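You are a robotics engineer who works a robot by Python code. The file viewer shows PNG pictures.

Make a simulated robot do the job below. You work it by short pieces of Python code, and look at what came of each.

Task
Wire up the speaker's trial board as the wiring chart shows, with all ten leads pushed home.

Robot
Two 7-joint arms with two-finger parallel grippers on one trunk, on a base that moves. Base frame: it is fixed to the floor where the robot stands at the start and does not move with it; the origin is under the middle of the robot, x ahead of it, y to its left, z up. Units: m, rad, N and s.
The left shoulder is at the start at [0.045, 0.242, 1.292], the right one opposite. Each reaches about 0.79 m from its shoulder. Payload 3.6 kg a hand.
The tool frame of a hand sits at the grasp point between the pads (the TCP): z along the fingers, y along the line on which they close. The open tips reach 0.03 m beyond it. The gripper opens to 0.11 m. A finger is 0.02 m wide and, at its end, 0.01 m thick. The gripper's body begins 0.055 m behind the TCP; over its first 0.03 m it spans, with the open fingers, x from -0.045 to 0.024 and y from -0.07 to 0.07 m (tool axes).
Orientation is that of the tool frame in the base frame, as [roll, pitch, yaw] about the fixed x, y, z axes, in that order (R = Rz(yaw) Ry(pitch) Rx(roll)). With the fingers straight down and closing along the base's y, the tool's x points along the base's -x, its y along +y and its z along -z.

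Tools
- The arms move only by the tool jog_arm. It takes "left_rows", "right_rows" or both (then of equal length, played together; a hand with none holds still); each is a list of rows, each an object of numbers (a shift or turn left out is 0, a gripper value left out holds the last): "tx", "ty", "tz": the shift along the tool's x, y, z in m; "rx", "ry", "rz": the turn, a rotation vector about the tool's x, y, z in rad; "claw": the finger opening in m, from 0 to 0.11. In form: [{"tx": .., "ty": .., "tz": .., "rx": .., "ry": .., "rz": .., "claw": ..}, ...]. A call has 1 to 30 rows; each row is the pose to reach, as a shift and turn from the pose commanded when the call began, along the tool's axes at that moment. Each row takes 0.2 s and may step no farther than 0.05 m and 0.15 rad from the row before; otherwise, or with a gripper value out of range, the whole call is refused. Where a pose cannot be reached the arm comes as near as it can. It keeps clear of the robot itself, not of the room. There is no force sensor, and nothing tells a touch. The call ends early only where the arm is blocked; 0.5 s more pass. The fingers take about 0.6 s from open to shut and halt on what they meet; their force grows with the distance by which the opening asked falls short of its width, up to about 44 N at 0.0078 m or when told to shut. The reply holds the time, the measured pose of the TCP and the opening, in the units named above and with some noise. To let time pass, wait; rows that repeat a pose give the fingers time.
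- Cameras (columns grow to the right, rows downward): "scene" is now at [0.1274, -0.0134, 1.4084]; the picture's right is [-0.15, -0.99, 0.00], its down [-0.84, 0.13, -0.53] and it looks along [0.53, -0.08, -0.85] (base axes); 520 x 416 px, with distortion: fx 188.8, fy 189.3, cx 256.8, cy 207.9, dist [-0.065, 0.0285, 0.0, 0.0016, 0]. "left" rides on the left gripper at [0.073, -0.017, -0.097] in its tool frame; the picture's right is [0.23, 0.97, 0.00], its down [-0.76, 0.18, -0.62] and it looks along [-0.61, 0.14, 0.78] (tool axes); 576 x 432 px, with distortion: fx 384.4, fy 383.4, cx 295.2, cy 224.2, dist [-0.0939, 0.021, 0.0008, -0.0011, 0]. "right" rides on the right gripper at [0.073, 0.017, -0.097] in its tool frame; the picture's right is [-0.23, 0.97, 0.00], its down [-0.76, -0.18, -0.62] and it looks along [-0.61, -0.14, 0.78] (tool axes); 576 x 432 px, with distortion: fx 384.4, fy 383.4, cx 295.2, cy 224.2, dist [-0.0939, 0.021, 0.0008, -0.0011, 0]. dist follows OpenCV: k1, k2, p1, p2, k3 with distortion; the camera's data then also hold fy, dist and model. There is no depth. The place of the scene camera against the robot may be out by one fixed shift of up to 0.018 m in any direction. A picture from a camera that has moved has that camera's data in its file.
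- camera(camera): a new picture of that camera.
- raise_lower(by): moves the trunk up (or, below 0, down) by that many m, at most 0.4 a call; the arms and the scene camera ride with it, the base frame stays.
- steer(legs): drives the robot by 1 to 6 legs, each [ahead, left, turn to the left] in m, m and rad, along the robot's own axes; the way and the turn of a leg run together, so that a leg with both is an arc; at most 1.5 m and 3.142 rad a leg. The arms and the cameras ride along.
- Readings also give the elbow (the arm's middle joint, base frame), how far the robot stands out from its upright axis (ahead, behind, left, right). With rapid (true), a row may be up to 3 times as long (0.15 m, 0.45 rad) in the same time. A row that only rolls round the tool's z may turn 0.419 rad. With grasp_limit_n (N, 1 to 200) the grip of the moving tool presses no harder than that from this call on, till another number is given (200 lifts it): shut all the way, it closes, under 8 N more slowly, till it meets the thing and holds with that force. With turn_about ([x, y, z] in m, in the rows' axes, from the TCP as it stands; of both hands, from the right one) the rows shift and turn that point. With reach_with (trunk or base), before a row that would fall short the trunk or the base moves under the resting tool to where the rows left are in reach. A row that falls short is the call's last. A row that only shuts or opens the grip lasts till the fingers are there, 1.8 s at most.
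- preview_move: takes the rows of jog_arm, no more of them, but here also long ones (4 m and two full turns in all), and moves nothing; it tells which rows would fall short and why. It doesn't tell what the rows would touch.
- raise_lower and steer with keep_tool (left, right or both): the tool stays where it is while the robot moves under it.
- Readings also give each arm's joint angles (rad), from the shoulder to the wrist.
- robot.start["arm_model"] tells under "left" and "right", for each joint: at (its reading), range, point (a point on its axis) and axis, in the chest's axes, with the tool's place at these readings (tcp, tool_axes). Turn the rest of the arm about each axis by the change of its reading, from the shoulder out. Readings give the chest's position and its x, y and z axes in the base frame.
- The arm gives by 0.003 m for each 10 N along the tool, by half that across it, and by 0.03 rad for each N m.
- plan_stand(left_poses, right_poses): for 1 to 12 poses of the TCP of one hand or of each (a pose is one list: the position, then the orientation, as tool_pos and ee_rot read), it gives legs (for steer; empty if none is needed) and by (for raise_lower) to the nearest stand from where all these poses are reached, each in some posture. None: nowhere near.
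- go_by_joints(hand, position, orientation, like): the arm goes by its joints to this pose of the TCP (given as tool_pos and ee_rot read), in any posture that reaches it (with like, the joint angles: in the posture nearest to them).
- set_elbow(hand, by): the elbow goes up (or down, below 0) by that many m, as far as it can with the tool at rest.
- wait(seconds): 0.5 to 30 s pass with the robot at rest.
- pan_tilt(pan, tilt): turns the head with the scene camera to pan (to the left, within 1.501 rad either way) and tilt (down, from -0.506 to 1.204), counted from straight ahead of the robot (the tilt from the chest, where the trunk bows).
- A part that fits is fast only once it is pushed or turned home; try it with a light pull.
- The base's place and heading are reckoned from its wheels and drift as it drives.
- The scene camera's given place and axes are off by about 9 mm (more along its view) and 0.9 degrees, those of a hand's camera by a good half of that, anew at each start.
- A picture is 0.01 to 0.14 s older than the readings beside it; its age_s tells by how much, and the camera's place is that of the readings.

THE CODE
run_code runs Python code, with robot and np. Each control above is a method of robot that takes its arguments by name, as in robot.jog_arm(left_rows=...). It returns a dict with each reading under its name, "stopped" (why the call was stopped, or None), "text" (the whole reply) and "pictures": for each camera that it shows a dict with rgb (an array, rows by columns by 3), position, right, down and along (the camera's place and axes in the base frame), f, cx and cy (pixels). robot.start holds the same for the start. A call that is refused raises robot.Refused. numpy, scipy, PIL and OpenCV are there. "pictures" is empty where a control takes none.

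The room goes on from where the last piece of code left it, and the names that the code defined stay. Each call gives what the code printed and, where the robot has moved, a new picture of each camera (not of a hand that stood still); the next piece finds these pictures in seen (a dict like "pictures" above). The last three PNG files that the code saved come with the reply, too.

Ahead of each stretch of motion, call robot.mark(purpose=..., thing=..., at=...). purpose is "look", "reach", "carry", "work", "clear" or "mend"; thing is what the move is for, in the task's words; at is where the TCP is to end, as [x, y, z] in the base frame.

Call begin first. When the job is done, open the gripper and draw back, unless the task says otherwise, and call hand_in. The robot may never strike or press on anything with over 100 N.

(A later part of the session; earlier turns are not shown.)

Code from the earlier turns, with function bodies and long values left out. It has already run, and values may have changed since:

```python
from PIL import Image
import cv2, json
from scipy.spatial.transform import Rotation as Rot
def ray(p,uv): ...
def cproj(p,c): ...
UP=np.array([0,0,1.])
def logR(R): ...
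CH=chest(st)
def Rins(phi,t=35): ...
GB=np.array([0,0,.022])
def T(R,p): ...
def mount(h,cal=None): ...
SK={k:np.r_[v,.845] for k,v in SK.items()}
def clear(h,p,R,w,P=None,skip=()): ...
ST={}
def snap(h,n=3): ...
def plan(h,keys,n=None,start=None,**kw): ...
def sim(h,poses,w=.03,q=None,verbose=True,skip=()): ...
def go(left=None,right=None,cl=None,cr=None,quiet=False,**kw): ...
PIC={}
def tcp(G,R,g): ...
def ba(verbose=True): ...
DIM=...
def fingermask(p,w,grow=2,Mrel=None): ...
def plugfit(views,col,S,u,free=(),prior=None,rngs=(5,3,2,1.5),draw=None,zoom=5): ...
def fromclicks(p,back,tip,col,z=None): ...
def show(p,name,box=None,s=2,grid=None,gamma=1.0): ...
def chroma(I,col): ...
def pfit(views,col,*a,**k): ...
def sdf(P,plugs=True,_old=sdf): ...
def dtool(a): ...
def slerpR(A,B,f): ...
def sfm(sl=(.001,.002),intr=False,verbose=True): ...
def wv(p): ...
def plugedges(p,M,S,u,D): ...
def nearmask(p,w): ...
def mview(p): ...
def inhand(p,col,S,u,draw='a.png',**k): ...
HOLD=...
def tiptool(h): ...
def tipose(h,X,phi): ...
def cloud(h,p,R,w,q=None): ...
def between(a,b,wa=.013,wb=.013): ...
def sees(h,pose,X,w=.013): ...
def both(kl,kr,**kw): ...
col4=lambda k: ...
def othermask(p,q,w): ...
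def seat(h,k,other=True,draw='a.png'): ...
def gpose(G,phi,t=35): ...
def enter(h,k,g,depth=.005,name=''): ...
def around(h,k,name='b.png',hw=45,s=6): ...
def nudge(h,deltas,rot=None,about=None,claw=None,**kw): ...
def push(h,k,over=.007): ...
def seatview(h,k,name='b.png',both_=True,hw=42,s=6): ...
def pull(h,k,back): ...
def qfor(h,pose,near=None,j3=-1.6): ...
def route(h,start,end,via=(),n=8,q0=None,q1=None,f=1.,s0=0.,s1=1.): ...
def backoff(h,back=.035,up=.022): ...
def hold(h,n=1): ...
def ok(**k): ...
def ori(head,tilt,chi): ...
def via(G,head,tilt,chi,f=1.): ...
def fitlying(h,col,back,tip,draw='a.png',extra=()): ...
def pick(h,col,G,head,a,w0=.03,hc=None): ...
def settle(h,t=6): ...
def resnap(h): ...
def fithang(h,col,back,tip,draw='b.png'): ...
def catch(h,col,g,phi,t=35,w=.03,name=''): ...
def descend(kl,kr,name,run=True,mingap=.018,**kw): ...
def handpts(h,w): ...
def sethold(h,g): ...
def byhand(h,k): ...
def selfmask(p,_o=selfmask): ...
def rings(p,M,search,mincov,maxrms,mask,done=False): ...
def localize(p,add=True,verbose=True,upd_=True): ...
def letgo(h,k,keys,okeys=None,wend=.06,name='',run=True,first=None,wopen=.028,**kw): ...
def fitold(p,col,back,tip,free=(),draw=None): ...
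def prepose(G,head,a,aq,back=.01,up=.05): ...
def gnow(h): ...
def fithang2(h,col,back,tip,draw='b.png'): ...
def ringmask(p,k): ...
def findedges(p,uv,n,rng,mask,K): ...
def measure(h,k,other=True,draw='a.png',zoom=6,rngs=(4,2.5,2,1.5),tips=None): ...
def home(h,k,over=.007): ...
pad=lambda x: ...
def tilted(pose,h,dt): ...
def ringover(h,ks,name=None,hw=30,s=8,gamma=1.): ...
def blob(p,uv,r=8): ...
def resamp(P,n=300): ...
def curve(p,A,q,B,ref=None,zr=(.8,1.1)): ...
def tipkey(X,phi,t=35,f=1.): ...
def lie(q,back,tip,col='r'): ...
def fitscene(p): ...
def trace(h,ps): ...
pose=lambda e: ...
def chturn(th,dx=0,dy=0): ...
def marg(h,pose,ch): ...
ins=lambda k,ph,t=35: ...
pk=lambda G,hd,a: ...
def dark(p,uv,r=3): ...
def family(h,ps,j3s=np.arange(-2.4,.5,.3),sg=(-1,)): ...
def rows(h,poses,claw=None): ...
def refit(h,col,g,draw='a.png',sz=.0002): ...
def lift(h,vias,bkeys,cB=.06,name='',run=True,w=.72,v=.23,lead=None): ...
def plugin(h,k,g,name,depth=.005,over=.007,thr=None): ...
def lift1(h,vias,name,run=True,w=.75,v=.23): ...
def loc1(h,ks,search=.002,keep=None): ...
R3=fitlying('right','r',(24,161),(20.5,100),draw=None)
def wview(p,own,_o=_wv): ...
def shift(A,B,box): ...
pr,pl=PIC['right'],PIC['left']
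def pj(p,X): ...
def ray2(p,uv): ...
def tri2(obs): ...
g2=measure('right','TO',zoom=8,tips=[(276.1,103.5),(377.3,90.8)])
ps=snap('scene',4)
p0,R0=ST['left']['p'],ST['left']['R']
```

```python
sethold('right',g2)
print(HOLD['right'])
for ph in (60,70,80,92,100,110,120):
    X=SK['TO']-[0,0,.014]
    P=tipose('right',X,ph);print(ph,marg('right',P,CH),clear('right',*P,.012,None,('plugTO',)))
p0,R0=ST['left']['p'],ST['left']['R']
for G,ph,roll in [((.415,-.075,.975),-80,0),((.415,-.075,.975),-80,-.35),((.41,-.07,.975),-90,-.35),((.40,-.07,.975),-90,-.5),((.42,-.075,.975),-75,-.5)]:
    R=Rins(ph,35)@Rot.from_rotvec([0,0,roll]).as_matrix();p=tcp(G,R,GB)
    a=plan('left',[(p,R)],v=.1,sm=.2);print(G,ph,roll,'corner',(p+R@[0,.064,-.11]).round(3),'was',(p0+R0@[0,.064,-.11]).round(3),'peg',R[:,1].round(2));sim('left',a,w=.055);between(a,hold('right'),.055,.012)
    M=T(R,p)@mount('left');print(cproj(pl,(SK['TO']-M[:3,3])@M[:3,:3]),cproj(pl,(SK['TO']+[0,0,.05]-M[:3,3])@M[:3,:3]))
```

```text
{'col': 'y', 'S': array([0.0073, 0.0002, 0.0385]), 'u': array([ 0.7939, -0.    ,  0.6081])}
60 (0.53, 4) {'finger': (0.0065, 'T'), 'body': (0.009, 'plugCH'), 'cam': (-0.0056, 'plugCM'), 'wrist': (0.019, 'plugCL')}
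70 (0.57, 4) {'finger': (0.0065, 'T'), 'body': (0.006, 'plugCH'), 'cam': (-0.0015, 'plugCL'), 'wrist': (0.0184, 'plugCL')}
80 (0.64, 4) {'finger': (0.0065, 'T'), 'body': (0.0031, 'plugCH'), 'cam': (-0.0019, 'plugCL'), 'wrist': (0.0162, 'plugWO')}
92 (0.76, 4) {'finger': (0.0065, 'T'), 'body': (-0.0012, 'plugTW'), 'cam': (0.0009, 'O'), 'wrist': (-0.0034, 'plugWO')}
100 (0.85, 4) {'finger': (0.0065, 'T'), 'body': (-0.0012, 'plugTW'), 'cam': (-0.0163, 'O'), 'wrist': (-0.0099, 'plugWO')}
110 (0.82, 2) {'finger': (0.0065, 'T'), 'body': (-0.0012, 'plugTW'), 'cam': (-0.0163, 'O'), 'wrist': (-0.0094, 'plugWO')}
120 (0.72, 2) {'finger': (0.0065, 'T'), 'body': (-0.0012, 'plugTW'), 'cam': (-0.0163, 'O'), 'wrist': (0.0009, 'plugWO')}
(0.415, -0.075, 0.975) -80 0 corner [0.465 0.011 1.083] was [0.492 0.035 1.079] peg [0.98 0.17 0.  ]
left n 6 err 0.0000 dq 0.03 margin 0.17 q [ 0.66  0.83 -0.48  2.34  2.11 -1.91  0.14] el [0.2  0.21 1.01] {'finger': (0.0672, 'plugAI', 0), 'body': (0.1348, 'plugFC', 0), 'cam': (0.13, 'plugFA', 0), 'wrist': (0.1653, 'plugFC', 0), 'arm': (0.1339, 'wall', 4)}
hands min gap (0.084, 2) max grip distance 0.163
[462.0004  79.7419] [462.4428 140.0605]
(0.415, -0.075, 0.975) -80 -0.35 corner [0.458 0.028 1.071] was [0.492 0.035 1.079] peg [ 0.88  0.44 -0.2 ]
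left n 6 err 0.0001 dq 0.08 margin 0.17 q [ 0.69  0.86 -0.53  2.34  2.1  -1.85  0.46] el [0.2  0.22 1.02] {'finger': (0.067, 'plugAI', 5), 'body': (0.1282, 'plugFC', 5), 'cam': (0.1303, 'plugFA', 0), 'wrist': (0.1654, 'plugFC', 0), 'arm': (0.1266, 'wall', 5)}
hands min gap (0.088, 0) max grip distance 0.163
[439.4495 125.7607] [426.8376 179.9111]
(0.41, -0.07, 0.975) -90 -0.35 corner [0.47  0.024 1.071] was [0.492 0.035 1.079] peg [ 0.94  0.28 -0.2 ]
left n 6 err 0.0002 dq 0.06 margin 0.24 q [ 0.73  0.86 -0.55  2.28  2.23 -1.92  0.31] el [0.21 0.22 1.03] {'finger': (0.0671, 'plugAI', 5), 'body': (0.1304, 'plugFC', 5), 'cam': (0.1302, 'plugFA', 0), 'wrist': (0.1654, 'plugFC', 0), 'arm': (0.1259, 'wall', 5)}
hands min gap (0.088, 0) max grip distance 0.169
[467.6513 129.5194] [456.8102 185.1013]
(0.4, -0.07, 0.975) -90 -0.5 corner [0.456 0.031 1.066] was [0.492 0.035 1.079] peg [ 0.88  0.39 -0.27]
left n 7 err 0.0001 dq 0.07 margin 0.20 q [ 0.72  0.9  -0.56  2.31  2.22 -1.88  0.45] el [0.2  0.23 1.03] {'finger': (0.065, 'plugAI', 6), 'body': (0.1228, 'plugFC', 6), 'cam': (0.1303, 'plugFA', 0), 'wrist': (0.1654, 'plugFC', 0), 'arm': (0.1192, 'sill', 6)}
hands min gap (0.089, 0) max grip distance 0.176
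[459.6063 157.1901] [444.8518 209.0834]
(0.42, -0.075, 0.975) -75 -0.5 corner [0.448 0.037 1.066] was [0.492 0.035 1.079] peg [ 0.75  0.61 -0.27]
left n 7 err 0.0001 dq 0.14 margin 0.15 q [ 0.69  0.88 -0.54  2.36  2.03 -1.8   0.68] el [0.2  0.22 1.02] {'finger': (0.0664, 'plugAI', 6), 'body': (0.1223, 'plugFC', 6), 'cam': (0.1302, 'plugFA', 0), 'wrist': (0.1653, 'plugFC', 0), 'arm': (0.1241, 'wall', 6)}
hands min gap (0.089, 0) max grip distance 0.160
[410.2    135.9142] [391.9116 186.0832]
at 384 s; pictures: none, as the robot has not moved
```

```python
PL=gpose((.412,-.078,.963),-82)
a=plan('left',[PL],v=.08,sm=.2)
PR=tipose('right',SK['TO']+[0,0,.007],86)
b=plan('right',[(ST['right']['p']+[0,0,.008],ST['right']['R']),PR],n=5,v=.05,sm=.2)
b=hold('right',len(a)-4)+b
sim('left',a,w=.055);sim('right',b,w=.012,skip=('plugTO',));between(a,b,.055,.012)
print([((p+R@tiptool('right')-SK['TO'])*1e3).round(1).tolist() for p,R in b])
print(clear('right',*tipose('right',SK['TO']-[0,0,.008],86),.012,None,('plugTO',)),clear('right',*tipose('right',SK['TO']-[0,0,.014],86),.012,None,('plugTO',)))
```

```text
left n 7 err 0.0002 dq 0.03 margin 0.18 q [ 0.62  0.81 -0.49  2.33  2.09 -1.92  0.09] el [0.2  0.21 1.  ] {'finger': (0.0583, 'plugAI', 6), 'body': (0.1267, 'plugFC', 6), 'cam': (0.1255, 'plugFA', 6), 'wrist': (0.1558, 'plugFC', 6), 'arm': (0.1374, 'wall', 2)}
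right n 8 err 0.0001 dq 0.12 margin 0.65 q [ 0.96  0.5  -1.25  1.86  1.24 -0.87  0.12] el [ 0.45 -0.58  1.  ] {'finger': (0.0216, 'T', 0), 'body': (0.0202, 'plugTW', 7), 'cam': (-0.0001, 'plugCL', 7), 'wrist': (0.0222, 'plugWO', 7), 'arm': (0.0397, 'plugWO', 7)}
hands min gap (0.082, 3) max grip distance 0.153
[[0.9, -6.3, -0.4], [0.9, -6.3, -0.4], [0.9, -6.3, -0.4], [0.9, -6.3, 0.7], [0.7, -5.2, 4.3], [0.2, -2.3, 6.7], [0.0, -0.3, 7.0], [0.0, 0.0, 7.0]]
{'finger': (0.0125, 'T'), 'body': (0.0062, 'plugTW'), 'cam': (-0.0001, 'plugCL'), 'wrist': (0.0099, 'plugWO')} {'finger': (0.0065, 'T'), 'body': (0.0028, 'plugCH'), 'cam': (-0.0001, 'plugCL'), 'wrist': (0.0053, 'plugWO')}
at 384 s; pictures: none, as the robot has not moved
```

```python
print({k:SK[k].round(3).tolist() for k in ('CL','CH','TW','WO','CM')})
def tippose2(h,X,phi,t):
    R=Rins(phi,t);return (np.array(X)-R@tiptool(h),R)
for t in (52.6,49,46,43):
  for ph in (86,88,90,92):
    out=[]
    for dz in (.007,-.004,-.014):
        P=tippose2('right',SK['TO']+[0,0,dz],ph,t);c=clear('right',*P,.012,None,('plugTO',));out.append((c['body'],c['cam'],c['wrist'][0]))
    print(t,ph,(P[0]+P[1]@mount('right')[:3,3]).round(3),out)
print((ST['right']['p']+ST['right']['R']@mount('right')[:3,3]).round(3))
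ps=snap('scene',4);Image.fromarray(show(ps,None,(235,200,375,310),8,10,.7)).save('a.png')
```

```text
{'CL': [0.473, -0.257, 0.845], 'CH': [0.47, -0.206, 0.845], 'TW': [0.572, -0.202, 0.848], 'WO': [0.57, -0.28, 0.874], 'CM': [0.425, -0.26, 0.845]}
52.6 86 [ 0.501 -0.269  0.879] [((0.0201, 'plugTW'), (-0.0001, 'plugCL'), 0.0221), ((0.0096, 'plugTW'), (-0.0001, 'plugCL'), 0.013), ((0.0027, 'plugCH'), (-0.0001, 'plugCL'), 0.0052)]
52.6 88 [ 0.506 -0.27   0.879] [((0.0201, 'plugTW'), (0.0049, 'plugCL'), 0.0195), ((0.0095, 'plugTW'), (0.0049, 'plugCL'), 0.0101), ((0.0027, 'plugCH'), (0.0009, 'M'), 0.002)]
52.6 90 [ 0.511 -0.271  0.879] [((0.0198, 'plugTW'), (0.0076, 'O'), 0.0173), ((0.0088, 'plugTW'), (0.006, 'O'), 0.0075), ((0.001, 'plugTW'), (0.0039, 'M'), -0.0009)]
52.6 92 [ 0.516 -0.271  0.879] [((0.0198, 'plugTW'), (0.0047, 'O'), 0.0153), ((0.0088, 'plugTW'), (0.0009, 'O'), 0.0053), ((-0.0012, 'plugTW'), (0.0009, 'O'), -0.0035)]
49 86 [ 0.501 -0.266  0.888] [((0.025, 'plugTW'), (0.008, 'plugCL'), 0.0307), ((0.014, 'plugTW'), (-0.0009, 'plugCL'), 0.0214), ((0.004, 'plugTW'), (-0.0009, 'plugCL'), 0.0133)]
49 88 [ 0.506 -0.267  0.888] [((0.025, 'plugTW'), (0.009, 'plugCL'), 0.0285), ((0.014, 'plugTW'), (0.0041, 'plugCL'), 0.019), ((0.0041, 'plugTW'), (0.0041, 'plugCL'), 0.0106)]
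49 90 [ 0.511 -0.268  0.888] [((0.025, 'plugTW'), (0.0122, 'plugCL'), 0.0266), ((0.014, 'plugTW'), (0.0065, 'O'), 0.0168), ((0.004, 'plugTW'), (0.006, 'O'), 0.0082)]
49 92 [ 0.516 -0.268  0.888] [((0.025, 'plugTW'), (0.0137, 'O'), 0.0249), ((0.014, 'plugTW'), (0.0028, 'O'), 0.0149), ((0.004, 'plugTW'), (0.0009, 'O'), 0.006)]
46 86 [ 0.501 -0.263  0.895] [((0.0292, 'plugTW'), (0.0152, 'plugCL'), 0.0381), ((0.0182, 'plugTW'), (0.0042, 'plugCL'), 0.0287), ((0.0082, 'plugTW'), (-0.0009, 'plugCL'), 0.0205)]
46 88 [ 0.506 -0.264  0.895] [((0.0292, 'plugTW'), (0.0157, 'plugCL'), 0.0362), ((0.0182, 'plugTW'), (0.0056, 'plugCL'), 0.0266), ((0.0082, 'plugTW'), (0.0038, 'plugCL'), 0.0182)]
46 90 [ 0.511 -0.264  0.895] [((0.0292, 'plugTW'), (0.0175, 'plugCL'), 0.0345), ((0.0182, 'plugTW'), (0.0096, 'plugCL'), 0.0247), ((0.0082, 'plugTW'), (0.0059, 'O'), 0.0161)]
46 92 [ 0.516 -0.265  0.895] [((0.0292, 'plugTW'), (0.0204, 'plugCL'), 0.033), ((0.0182, 'plugTW'), (0.0102, 'O'), 0.0231), ((0.0082, 'plugTW'), (0.0009, 'O'), 0.0142)]
43 86 [ 0.502 -0.259  0.903] [((0.0331, 'plugTW'), (0.0222, 'plugCL'), 0.0457), ((0.0221, 'plugTW'), (0.0112, 'plugCL'), 0.0363), ((0.0121, 'plugTW'), (0.0013, 'plugCL'), 0.0281)]
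43 88 [ 0.506 -0.26   0.903] [((0.0331, 'plugTW'), (0.0226, 'plugCL'), 0.0441), ((0.0221, 'plugTW'), (0.0119, 'plugCL'), 0.0345), ((0.0121, 'plugTW'), (0.0042, 'plugCL'), 0.0261)]
43 90 [ 0.511 -0.261  0.903] [((0.0331, 'plugTW'), (0.0238, 'plugCL'), 0.0426), ((0.0221, 'plugTW'), (0.0141, 'plugCL'), 0.0328), ((0.0121, 'plugTW'), (0.0085, 'plugCL'), 0.0243)]
43 92 [ 0.516 -0.261  0.903] [((0.0331, 'plugTW'), (0.0258, 'plugCL'), 0.0413), ((0.0221, 'plugTW'), (0.0173, 'plugCL'), 0.0314), ((0.0121, 'plugTW'), (0.0076, 'O'), 0.0227)]
[ 0.518 -0.262  0.927]
at 384 s; pictures: a.png
```

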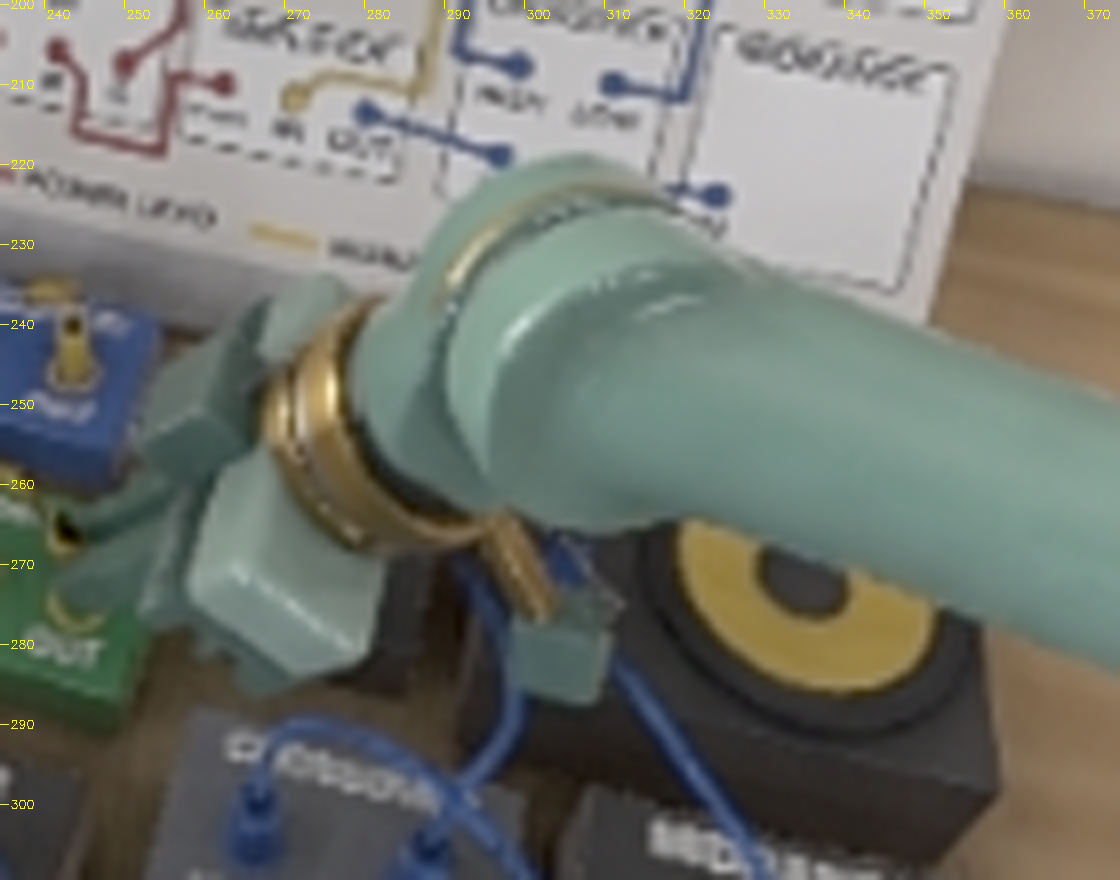

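```python
a=plan('left',[PL],v=.08,sm=.2)
PR=tipose('right',SK['TO']+[0,0,.007],89)
b=plan('right',[(ST['right']['p']+[0,0,.008],ST['right']['R']),PR],n=5,v=.05,sm=.2)
b=hold('right',len(a)-4)+b
if ok(left=a+[a[-1]]*(len(b)-len(a)),right=b):
    robot.mark(purpose='mend',thing='yellow lead taut over the left hand; plug to tone control OUT',at=PR[0].tolist())
    go(left=a,right=b)
    for h in('left','right'): localize(PIC[h])
    g=measure('right','TO',zoom=8)
ps=snap('scene',4);Image.fromarray(show(ps,None,(100,170,320,340),5,20,.8)).save('b.png')
```

```text
left t 385.6 p [ 0.411  -0.0618  0.9825] err mm [0.7 3.7 1.4] rot mrad [ -0.9 -27.3  18.8] w 0.0551 q [ 0.6   0.82 -0.46  2.36  2.07 -1.9   0.09] el [0.19 0.21 1.01] rd [-0.9 -0.5  1.3]
right t 385.6 p [ 0.5323 -0.1522  0.8907] err mm [ 2.4 -2.  -4. ] rot mrad [-19.6   0.2   0.9] w 0.0103 q [ 0.98  0.5  -1.27  1.83  1.34 -0.88  0.02] el [ 0.46 -0.58  1.01] rd [-2.3 -0.1  0.7]
["left joints allow a turn about the tool's z of: [3.665, -3.142]", "right joints allow a turn about the tool's z of: [3.142, -5.934]"]
left loc ['AO', 'TI', 'TO', 'CI'] [ 0.6 -1.8  0.8 -0.7 -0.3 -0.3] px [0.36 0.03 0.05 0.14]
right loc ['AI', 'TI', 'TO', 'RP', 'RO'] [-1.4 -0.1 -0.3  0.3 -1.7  0.3] px [0.06 0.24 0.07 0.13 0.14]
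right TO tip off mm [ 1.03 -2.73  2.46] tilt deg [ 0.6 -1.3] in hand [ 6.9  0.4 38.5] 52.8 -0.5 res [(26, 0.41), (31, 0.3)] sd [0.08 0.13 0.06]
at 386 s; pictures: scene, right, left, a.png, b.png
```

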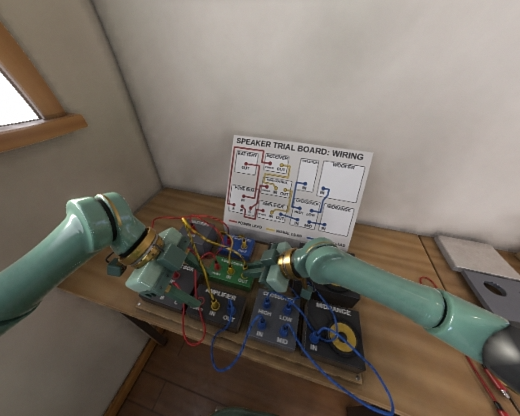

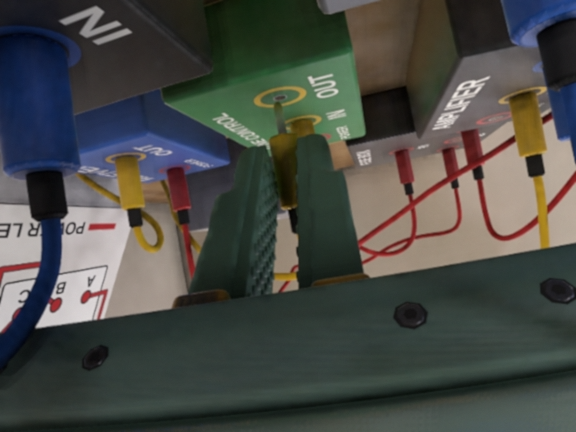

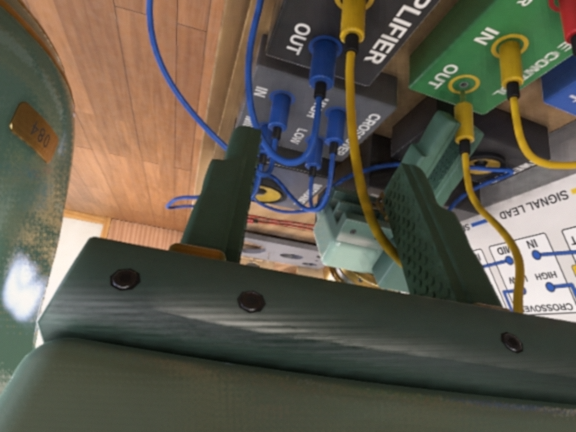

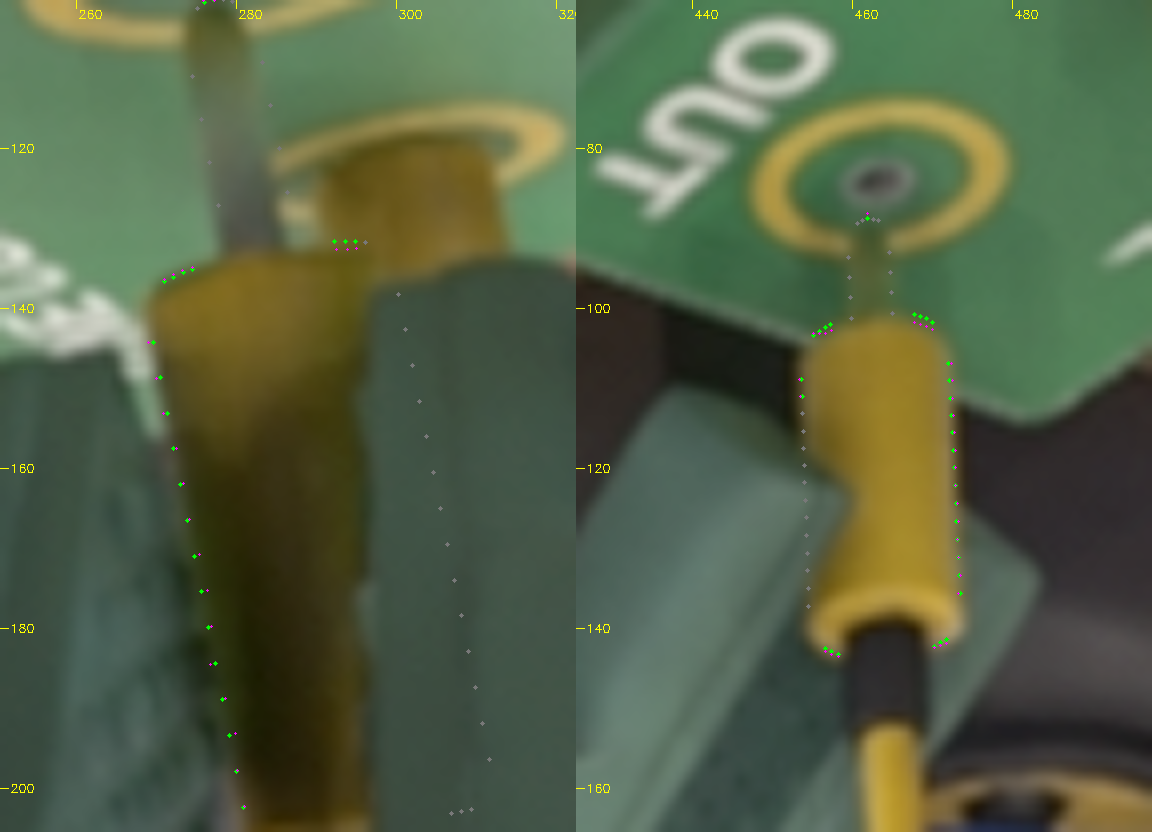

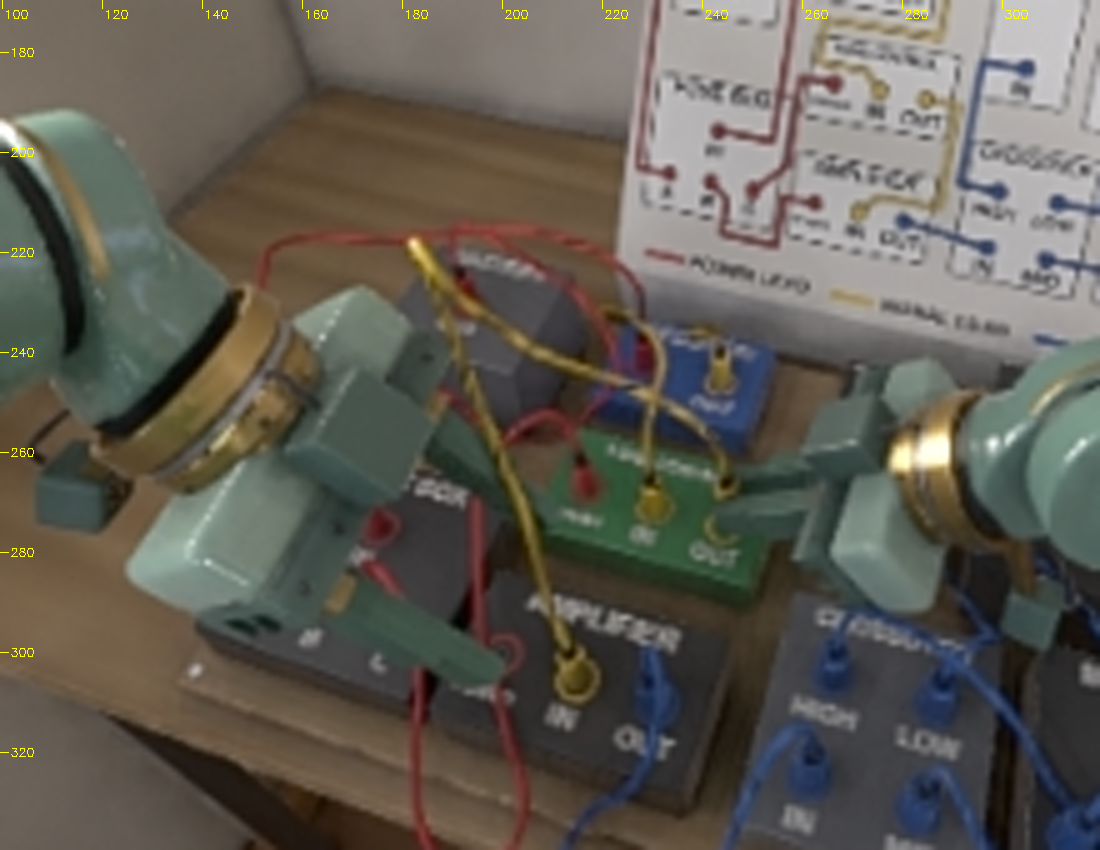

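```python
pr,pl=PIC['right'],PIC['left']
print(pj(pr,SK['TO']),pj(pl,SK['TO']),pj(pr,g['tip']+[0,0,.0017]),pj(pl,g['tip']+[0,0,.0017]))
Image.fromarray(np.hstack([show(pr,None,(255,82,305,142),12,10,.8),show(pl,None,(438,62,488,122),12,10,.8)])).save('a.png')
```

```text
[280.1091  97.1154] [463.4857  83.9315] [278.036  105.7452] [462.0594  91.3285]
at 386 s; pictures: a.png
```

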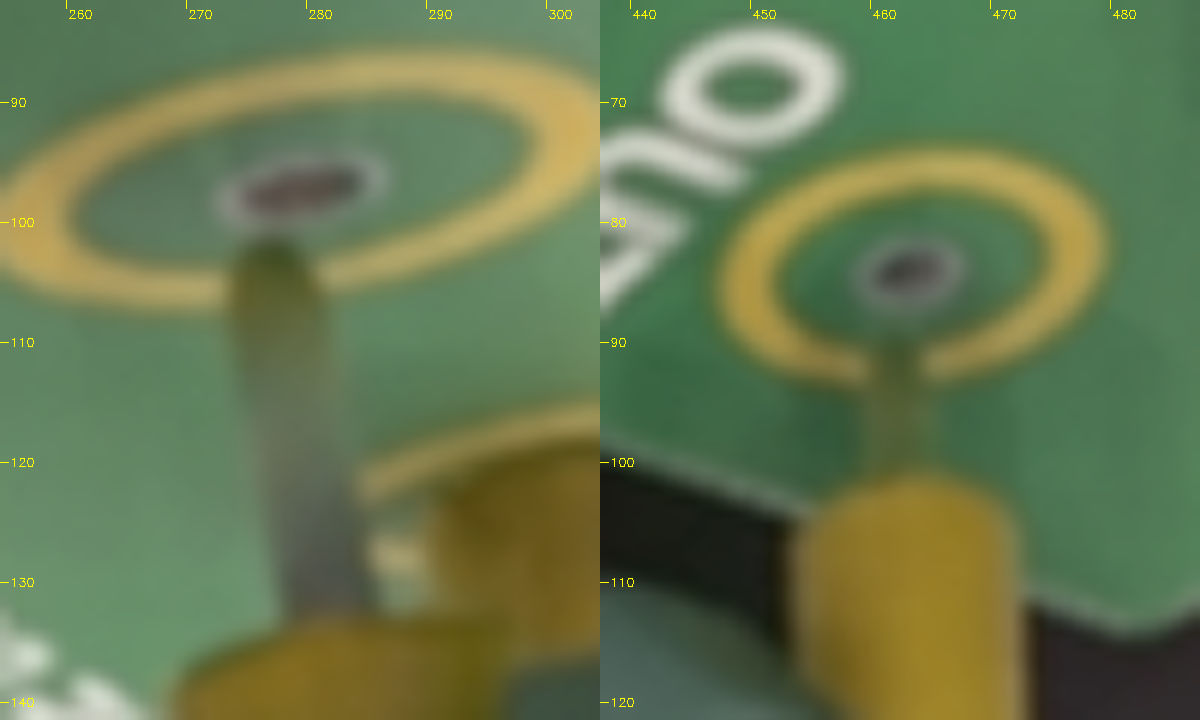

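```python
Xh,r1=tri2([(pr,(279.6,97.3)),(pl,(463.4,84.0))]);Xt,r2=tri2([(pr,(277.3,105.3)),(pl,(462.2,92.0))])
off=Xt-Xh-[0,0,.0017];print(((Xh-SK['TO'])*1e3).round(2),(off*1e3).round(2),r1,r2)
off=(off+g['off'])/2
if np.abs(off-g['off']).max()<.0006:
    sethold('right',g)
    robot.mark(purpose='work',thing='yellow plug into tone control OUT',at=(ST['right']['p']-off-[0,0,.014]).tolist())
    c=-off*[1,1,0];z=off[2]
    nudge('right',[c*.9,c-UP*(z-.0015),c-UP*(z-.0005),c-UP*(z+.0015),c-UP*(z+.004)],rot=np.cross(g['u'],-UP),about=g['tip'])
    print('tip by hand',((byhand('right','TO')-[0,0,.014])*1e3).round(2));resnap('left');around('right','TO')
```

```text
[ 0.12 -0.13  0.01] [ 1.24 -3.01  2.48] [np.float64(9.526985032253469e-05), np.float64(9.526985032237113e-05)] [np.float64(0.00018672719737823312), np.float64(0.00018672719737811968)]
["right joints allow a turn about the tool's z of: [3.142, -5.934]"]
right t 386.8 moved [-1.29  1.1  -4.29] asked [-0.72  1.87 -7.07] rot [16.2  4.3 -2.9] w 0.0103 rings 2
tip by hand [-0.31  0.05 -1.69]
at 387 s; pictures: scene, right, b.png
```

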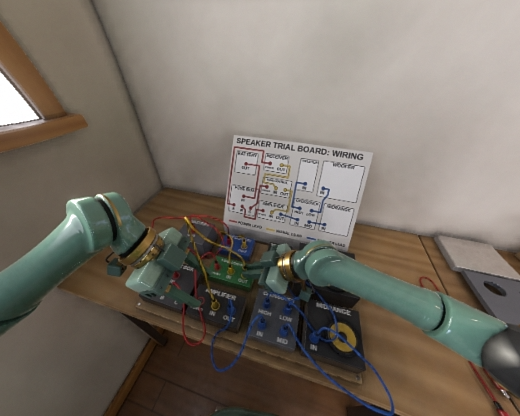

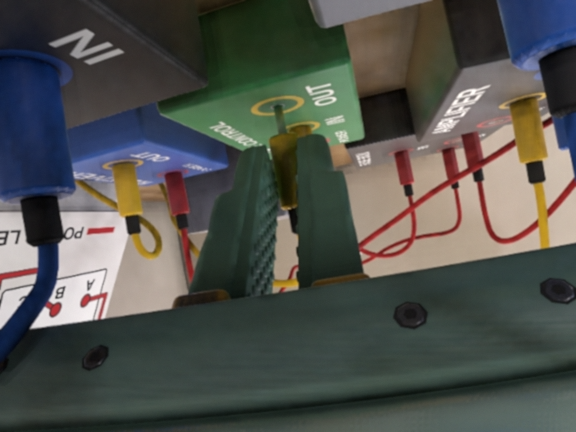

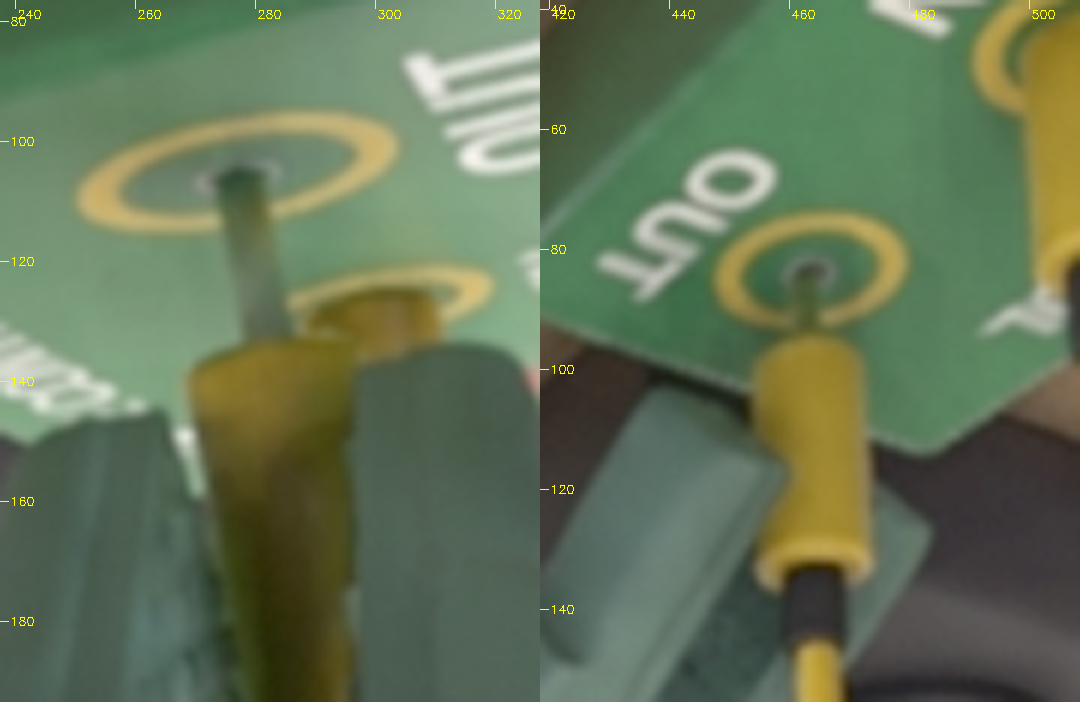

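```python
h='right';p0,R0=ST[h]['p'],ST[h]['R'];H=HOLD[h];cp=p0+R0@(H['S']-.0175*H['u'])
dR=Rins(89,46.5)@Rins(89,52.6).T;rv=logR(dR)
ps_=[]
for dz,f in [(.003,0),(.005,0),(.0065,.33),(.008,.67),(.0095,1)]:
    Rr=Rot.from_rotvec(rv*f).as_matrix();ps_.append((cp+Rr@(p0-cp)-UP*dz,Rr@R0))
sim(h,ps_,w=.012,skip=('plugTO',))
go(right=ps_);localize(PIC[h],add=False);resnap('left')
Rl=R0.T@Rot.from_rotvec(-rv).as_matrix()@R0;ct=H['S']-.0175*H['u']
H['S'],H['u']=ct+Rl@(H['S']-ct),Rl@H['u']
print('by hand',(byhand(h,'TO')*1e3).round(2));g=measure('right','TO',zoom=8)
```

```text
right n 5 err 0.0001 dq 0.04 margin 0.70 q [ 1.02  0.47 -1.3   1.8   1.33 -0.97  0.09] el [ 0.46 -0.57  1.01] {'finger': (0.0103, 'T', 4), 'body': (0.0071, 'plugTW', 1), 'cam': (0.0071, 'plugCL', 4), 'wrist': (0.007, 'plugWO', 1), 'arm': (0.0244, 'plugWO', 1)}
right t 388.2 p [ 0.5299 -0.1475  0.8807] err mm [0.3 2.3 1.4] rot mrad [27.7  2.2 -2.3] w 0.0103 q [ 1.    0.47 -1.29  1.81  1.32 -0.94  0.08] el [ 0.46 -0.58  1.01] rd [-1.9  0.2  0.4]
["right joints allow a turn about the tool's z of: [2.967, -5.76]"]
right loc ['AI', 'RP', 'RO'] [-0.1 -0.4  0.3  0.5 -1.1  0.9] px [0.01 0.07 0.04]
by hand [-0.31  1.97  5.45]
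right TO tip off mm [-0.23 -0.03 -8.11] tilt deg [ 0.2 -3. ] in hand [ 6.3  0.3 38.7] 50.9 -0.5 res [(25, 0.56), (30, 0.15)] sd [0.07 0.13 0.07]
at 388 s; pictures: scene, right, a.png
```

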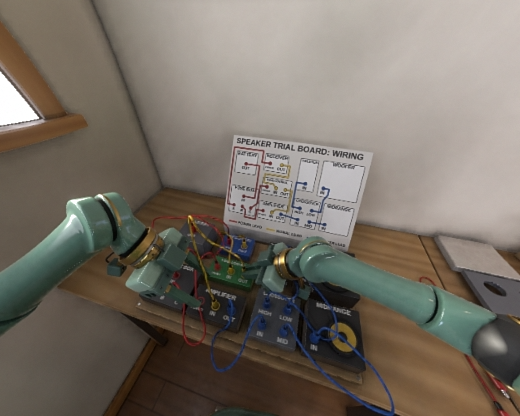

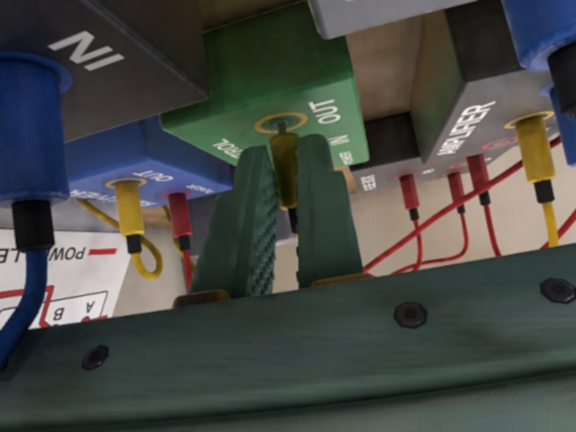

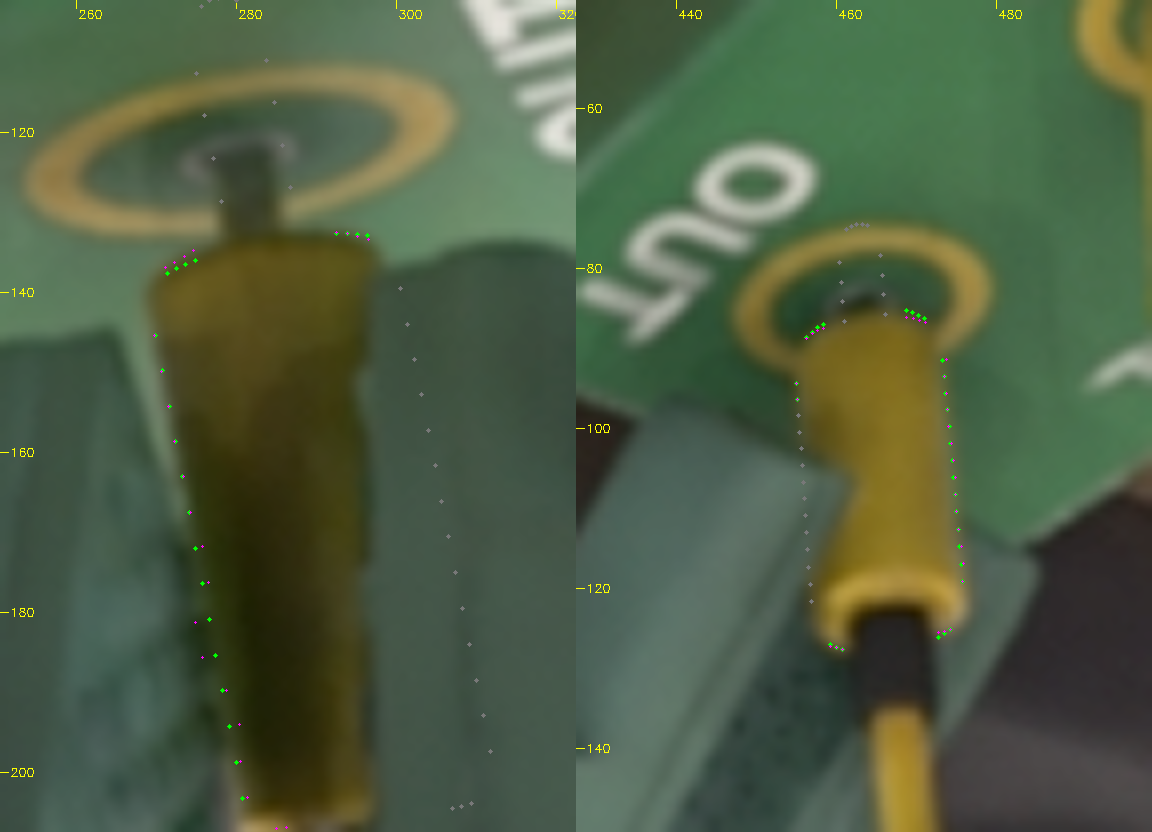

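```python
sethold('right',g)
nudge('right',[np.array([0,-.0012,-.001]),np.array([0,-.0018,-.004]),np.array([0,-.0018,-.0065]),np.array([0,-.0018,-.0085])])
print('by hand',(byhand('right','TO')*1e3).round(2));resnap('left');g=measure('right','TO',zoom=8);seatview('right','TO')
```

```text
["right joints allow a turn about the tool's z of: [3.142, -5.76]"]
right loc ['RO'] [ 0.4 -0.2  0.2  0.  -0.  -0.1] px [0.]
right t 389.4 moved [-0.29 -1.33 -5.51] asked [ 0.  -1.8 -8.5] rot [-7.9 -9.4 -1.1] w 0.0103 rings 1
by hand [-0.12  0.02 -0.12]
right TO tip off mm [ -0.16  -1.02 -13.57] tilt deg [ 0.9 -2.6] in hand [ 5.8  0.5 38.9] 50.0 -0.6 res [(23, 0.25), (26, 0.41)] sd [0.08 0.21 0.07]
at 389 s; pictures: scene, right, a.png, b.png
```

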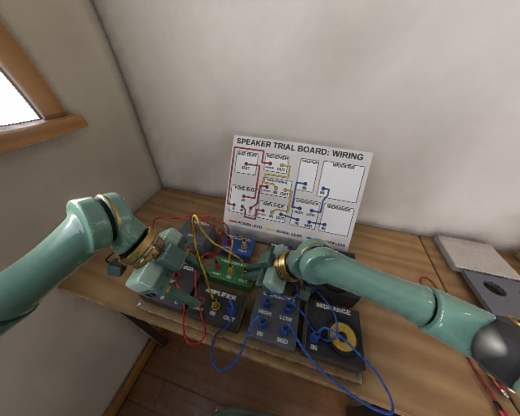

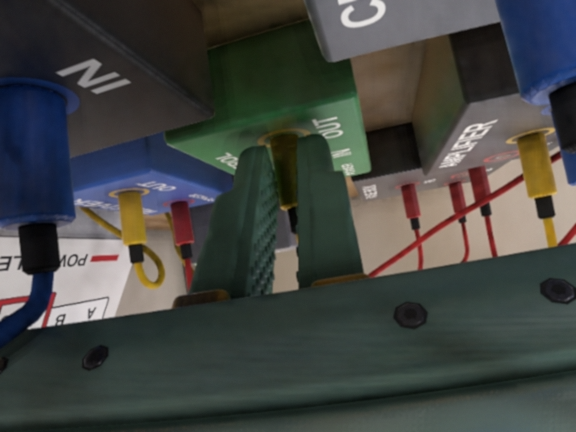

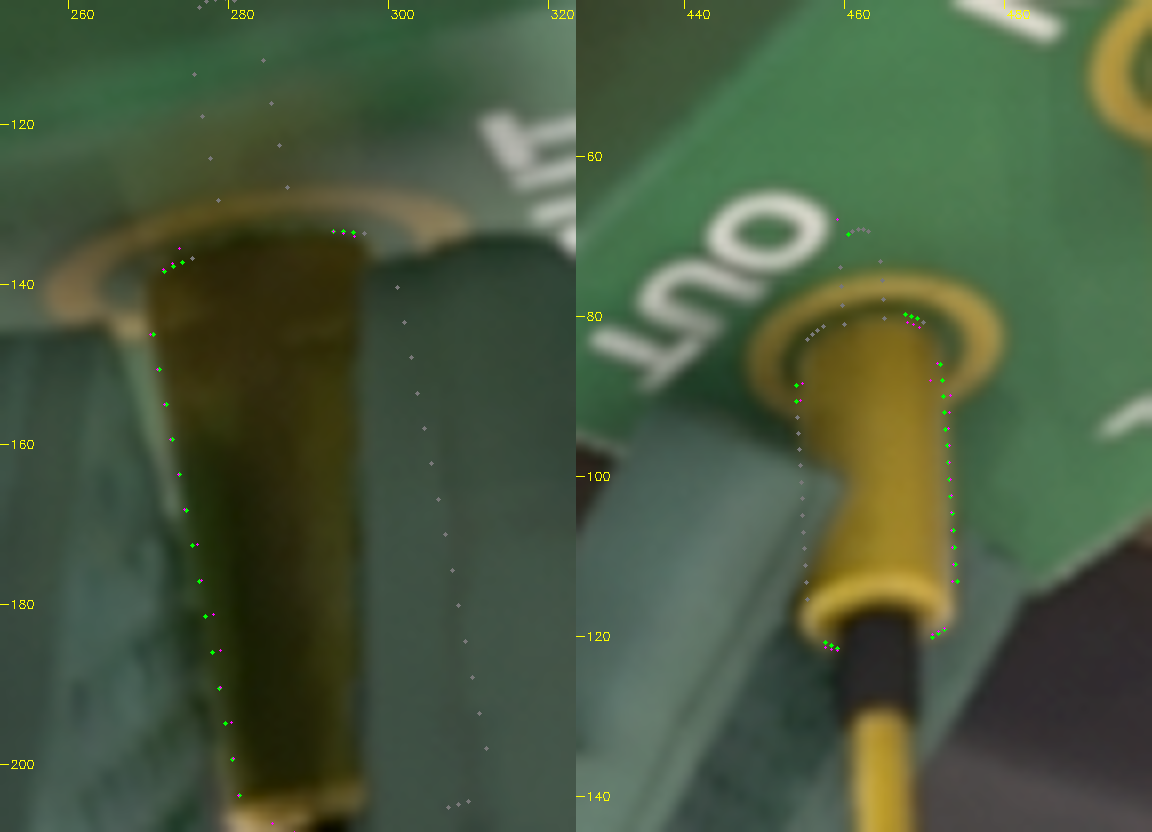

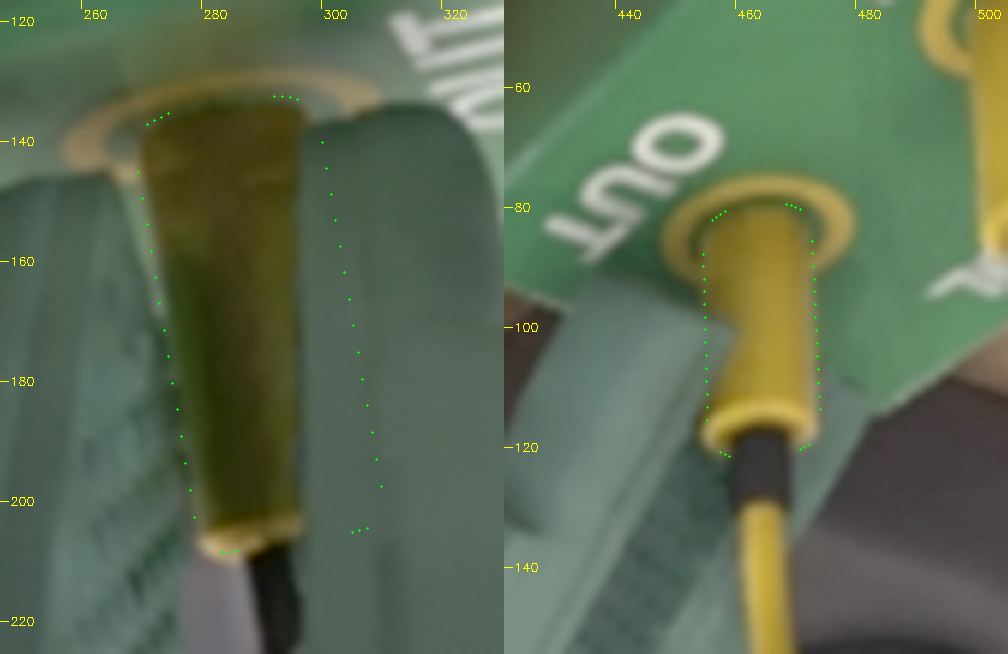

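```python
resnap('left');p=PIC['left'];ims=[]
for k in('TO','TI'):
    uv=pj(p,SK[k]+[0,0,.014]);x0=int(uv[0]-25);y0=int(uv[1]-32);im=show(p,None,(x0,y0,x0+50,y0+64),11,10,.7)
    e,n,K=plugedges(p,p['M'],SK[k],-UP,dict(DIM['y'],Lp0=.01))
    for x in e[(K==0)|(K==2)]: cv2.circle(im,tuple(((x-[x0,y0]+.5)*11).astype(int).tolist()),1,(0,255,0),-1)
    ims.append(im)
Image.fromarray(np.hstack(ims)).save('a.png')
```

```text
at 389 s; pictures: a.png
```

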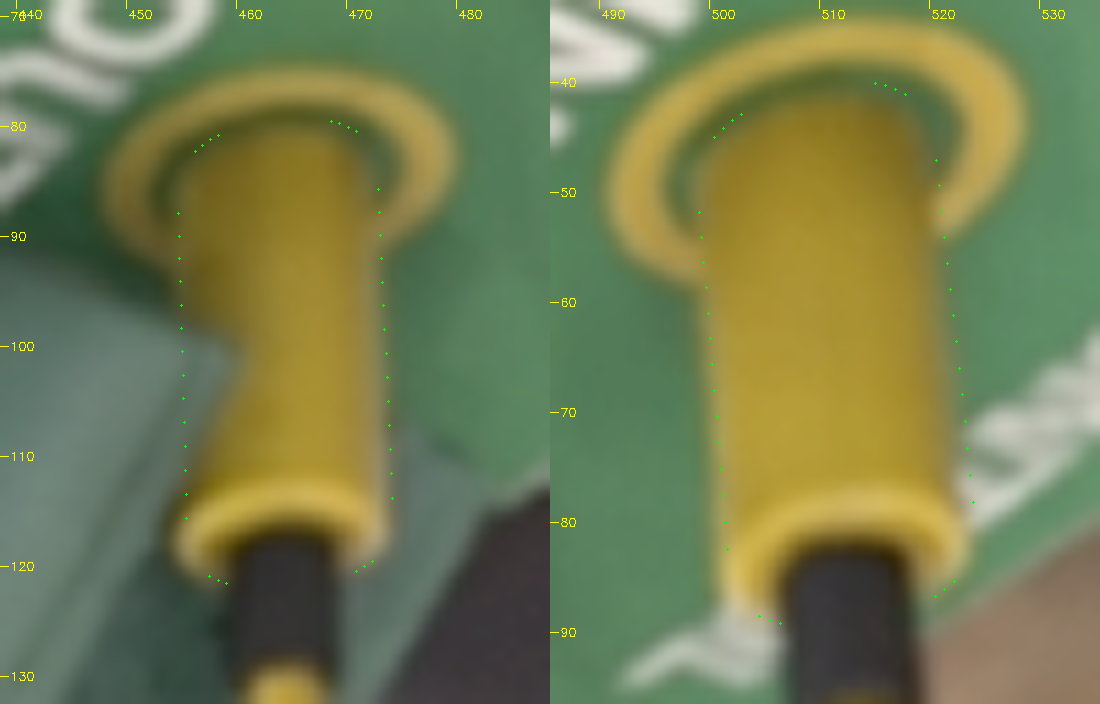

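```python
nudge('right',[np.array([0,-.0005,.005]),np.array([0,-.001,.0092])])
print('by hand',(byhand('right','TO')*1e3).round(2));resnap('left');seatview('right','TO')
print(R3)
```

```text
["right joints allow a turn about the tool's z of: [2.967, -5.76]"]
right loc ['RO'] [ 0.1 -0.1 -0.2 -0.   0.  -0. ] px [0.]
right t 390.1 moved [ 0.16 -0.99  0.52] asked [ 0.  -1.   9.2] rot [-14.2   4.2   3.4] w 0.0103 rings 1
by hand [ 0.04 -0.01 -0.43]
{'S': array([ 0.4251, -0.6823,  0.8047]), 'u': array([-0.9955, -0.0949,  0.0056]), 'D': {}, 'sd': array([0.23, 0.75, 0.75]), 'res': [(51, 0.23)], 'tip': array([ 0.4158, -0.6832,  0.8048]), 'head': np.float64(-174.55324656381958)}
at 390 s; pictures: scene, b.png
```

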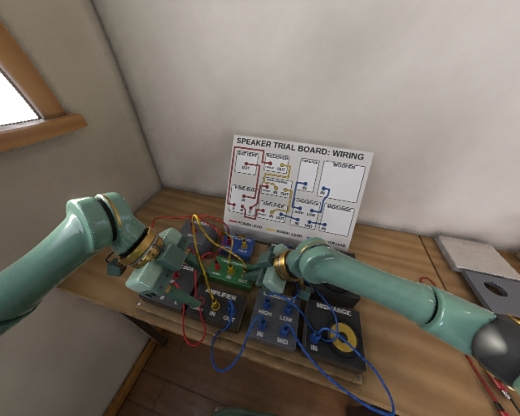

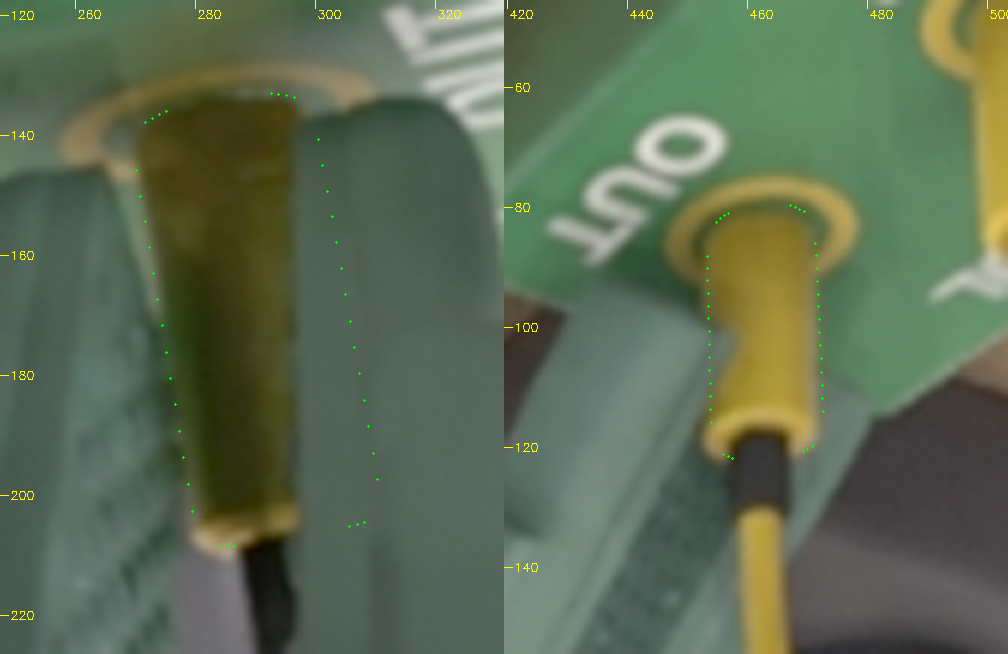

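```python
for ph in (30,40,50,60,70,80,90):
    P=gpose(SK['AP']+[0,0,.0195],ph,37);print('R',ph,marg('right',P,CH),clear('right',*P,.024,None,('plugAP',)))
for ph in (-30,-40,-50,-60,-70,-80,-90):
    P=gpose(SK['FB']+[0,0,.0185],ph,35);print('L',ph,marg('left',P,CH),clear('left',*P,.024,None,('plugFB',)))
ps=snap('scene',4);Image.fromarray(show(ps,None,(400,250,520,416),6,20,.8)).save('a.png')
Image.fromarray(PIC['left']['rgb']).resize((1152,864),Image.LANCZOS).save('b.png')
```

```text
R 30 (0.22, 2) {'finger': (0.0007, 'plugAI'), 'body': (0.0349, 'plugAO'), 'cam': (0.1045, 'A'), 'wrist': (0.0828, 'plugAI')}
R 40 (0.29, 2) {'finger': (-0.0021, 'plugAI'), 'body': (0.0275, 'plugAO'), 'cam': (0.0943, 'A'), 'wrist': (0.0786, 'plugAI')}
R 50 (0.35, 2) {'finger': (-0.0021, 'plugAI'), 'body': (0.026, 'plugAO'), 'cam': (0.0822, 'A'), 'wrist': (0.0713, 'plugAO')}
R 60 (0.41, 2) {'finger': (0.0043, 'plugAI'), 'body': (0.0259, 'plugAO'), 'cam': (0.0699, 'A'), 'wrist': (0.0649, 'plugAO')}
R 70 (0.46, 2) {'finger': (0.0045, 'plugAI'), 'body': (0.0265, 'plugAO'), 'cam': (0.0592, 'plugCI'), 'wrist': (0.06, 'plugAO')}
R 80 (0.5, 2) {'finger': (0.0052, 'plugAI'), 'body': (0.0277, 'plugAO'), 'cam': (0.0406, 'plugCI'), 'wrist': (0.0569, 'plugAO')}
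R 90 (0.52, 2) {'finger': (0.0087, 'plugAI'), 'body': (0.0283, 'plugAO'), 'cam': (0.0294, 'plugCI'), 'wrist': (0.0556, 'plugAO')}
L -30 (0.15, 4) {'finger': (-0.0015, 'plugFA'), 'body': (0.0425, 'plugFA'), 'cam': (0.1117, 'table'), 'wrist': (0.0798, 'plugFA')}
L -40 (0.22, 4) {'finger': (-0.0021, 'plugFA'), 'body': (0.04, 'plugFA'), 'cam': (0.1051, 'F'), 'wrist': (0.0761, 'plugFA')}
L -50 (0.29, 4) {'finger': (0.0022, 'plugFA'), 'body': (0.0363, 'plugFA'), 'cam': (0.0968, 'F'), 'wrist': (0.0729, 'plugFA')}
L -60 (0.37, 4) {'finger': (0.0053, 'plugFA'), 'body': (0.0343, 'plugFA'), 'cam': (0.0912, 'F'), 'wrist': (0.0703, 'plugFA')}
L -70 (0.44, 4) {'finger': (0.0052, 'plugFA'), 'body': (0.0323, 'plugFA'), 'cam': (0.0889, 'F'), 'wrist': (0.0685, 'plugFA')}
L -80 (0.52, 4) {'finger': (0.0077, 'plugFA'), 'body': (0.0318, 'plugFA'), 'cam': (0.0904, 'F'), 'wrist': (0.0675, 'plugFA')}
L -90 (0.59, 4) {'finger': (0.0091, 'plugFIN'), 'body': (0.0315, 'plugFA'), 'cam': (0.0928, 'F'), 'wrist': (0.0673, 'plugFA')}
at 390 s; pictures: a.png, b.png
```

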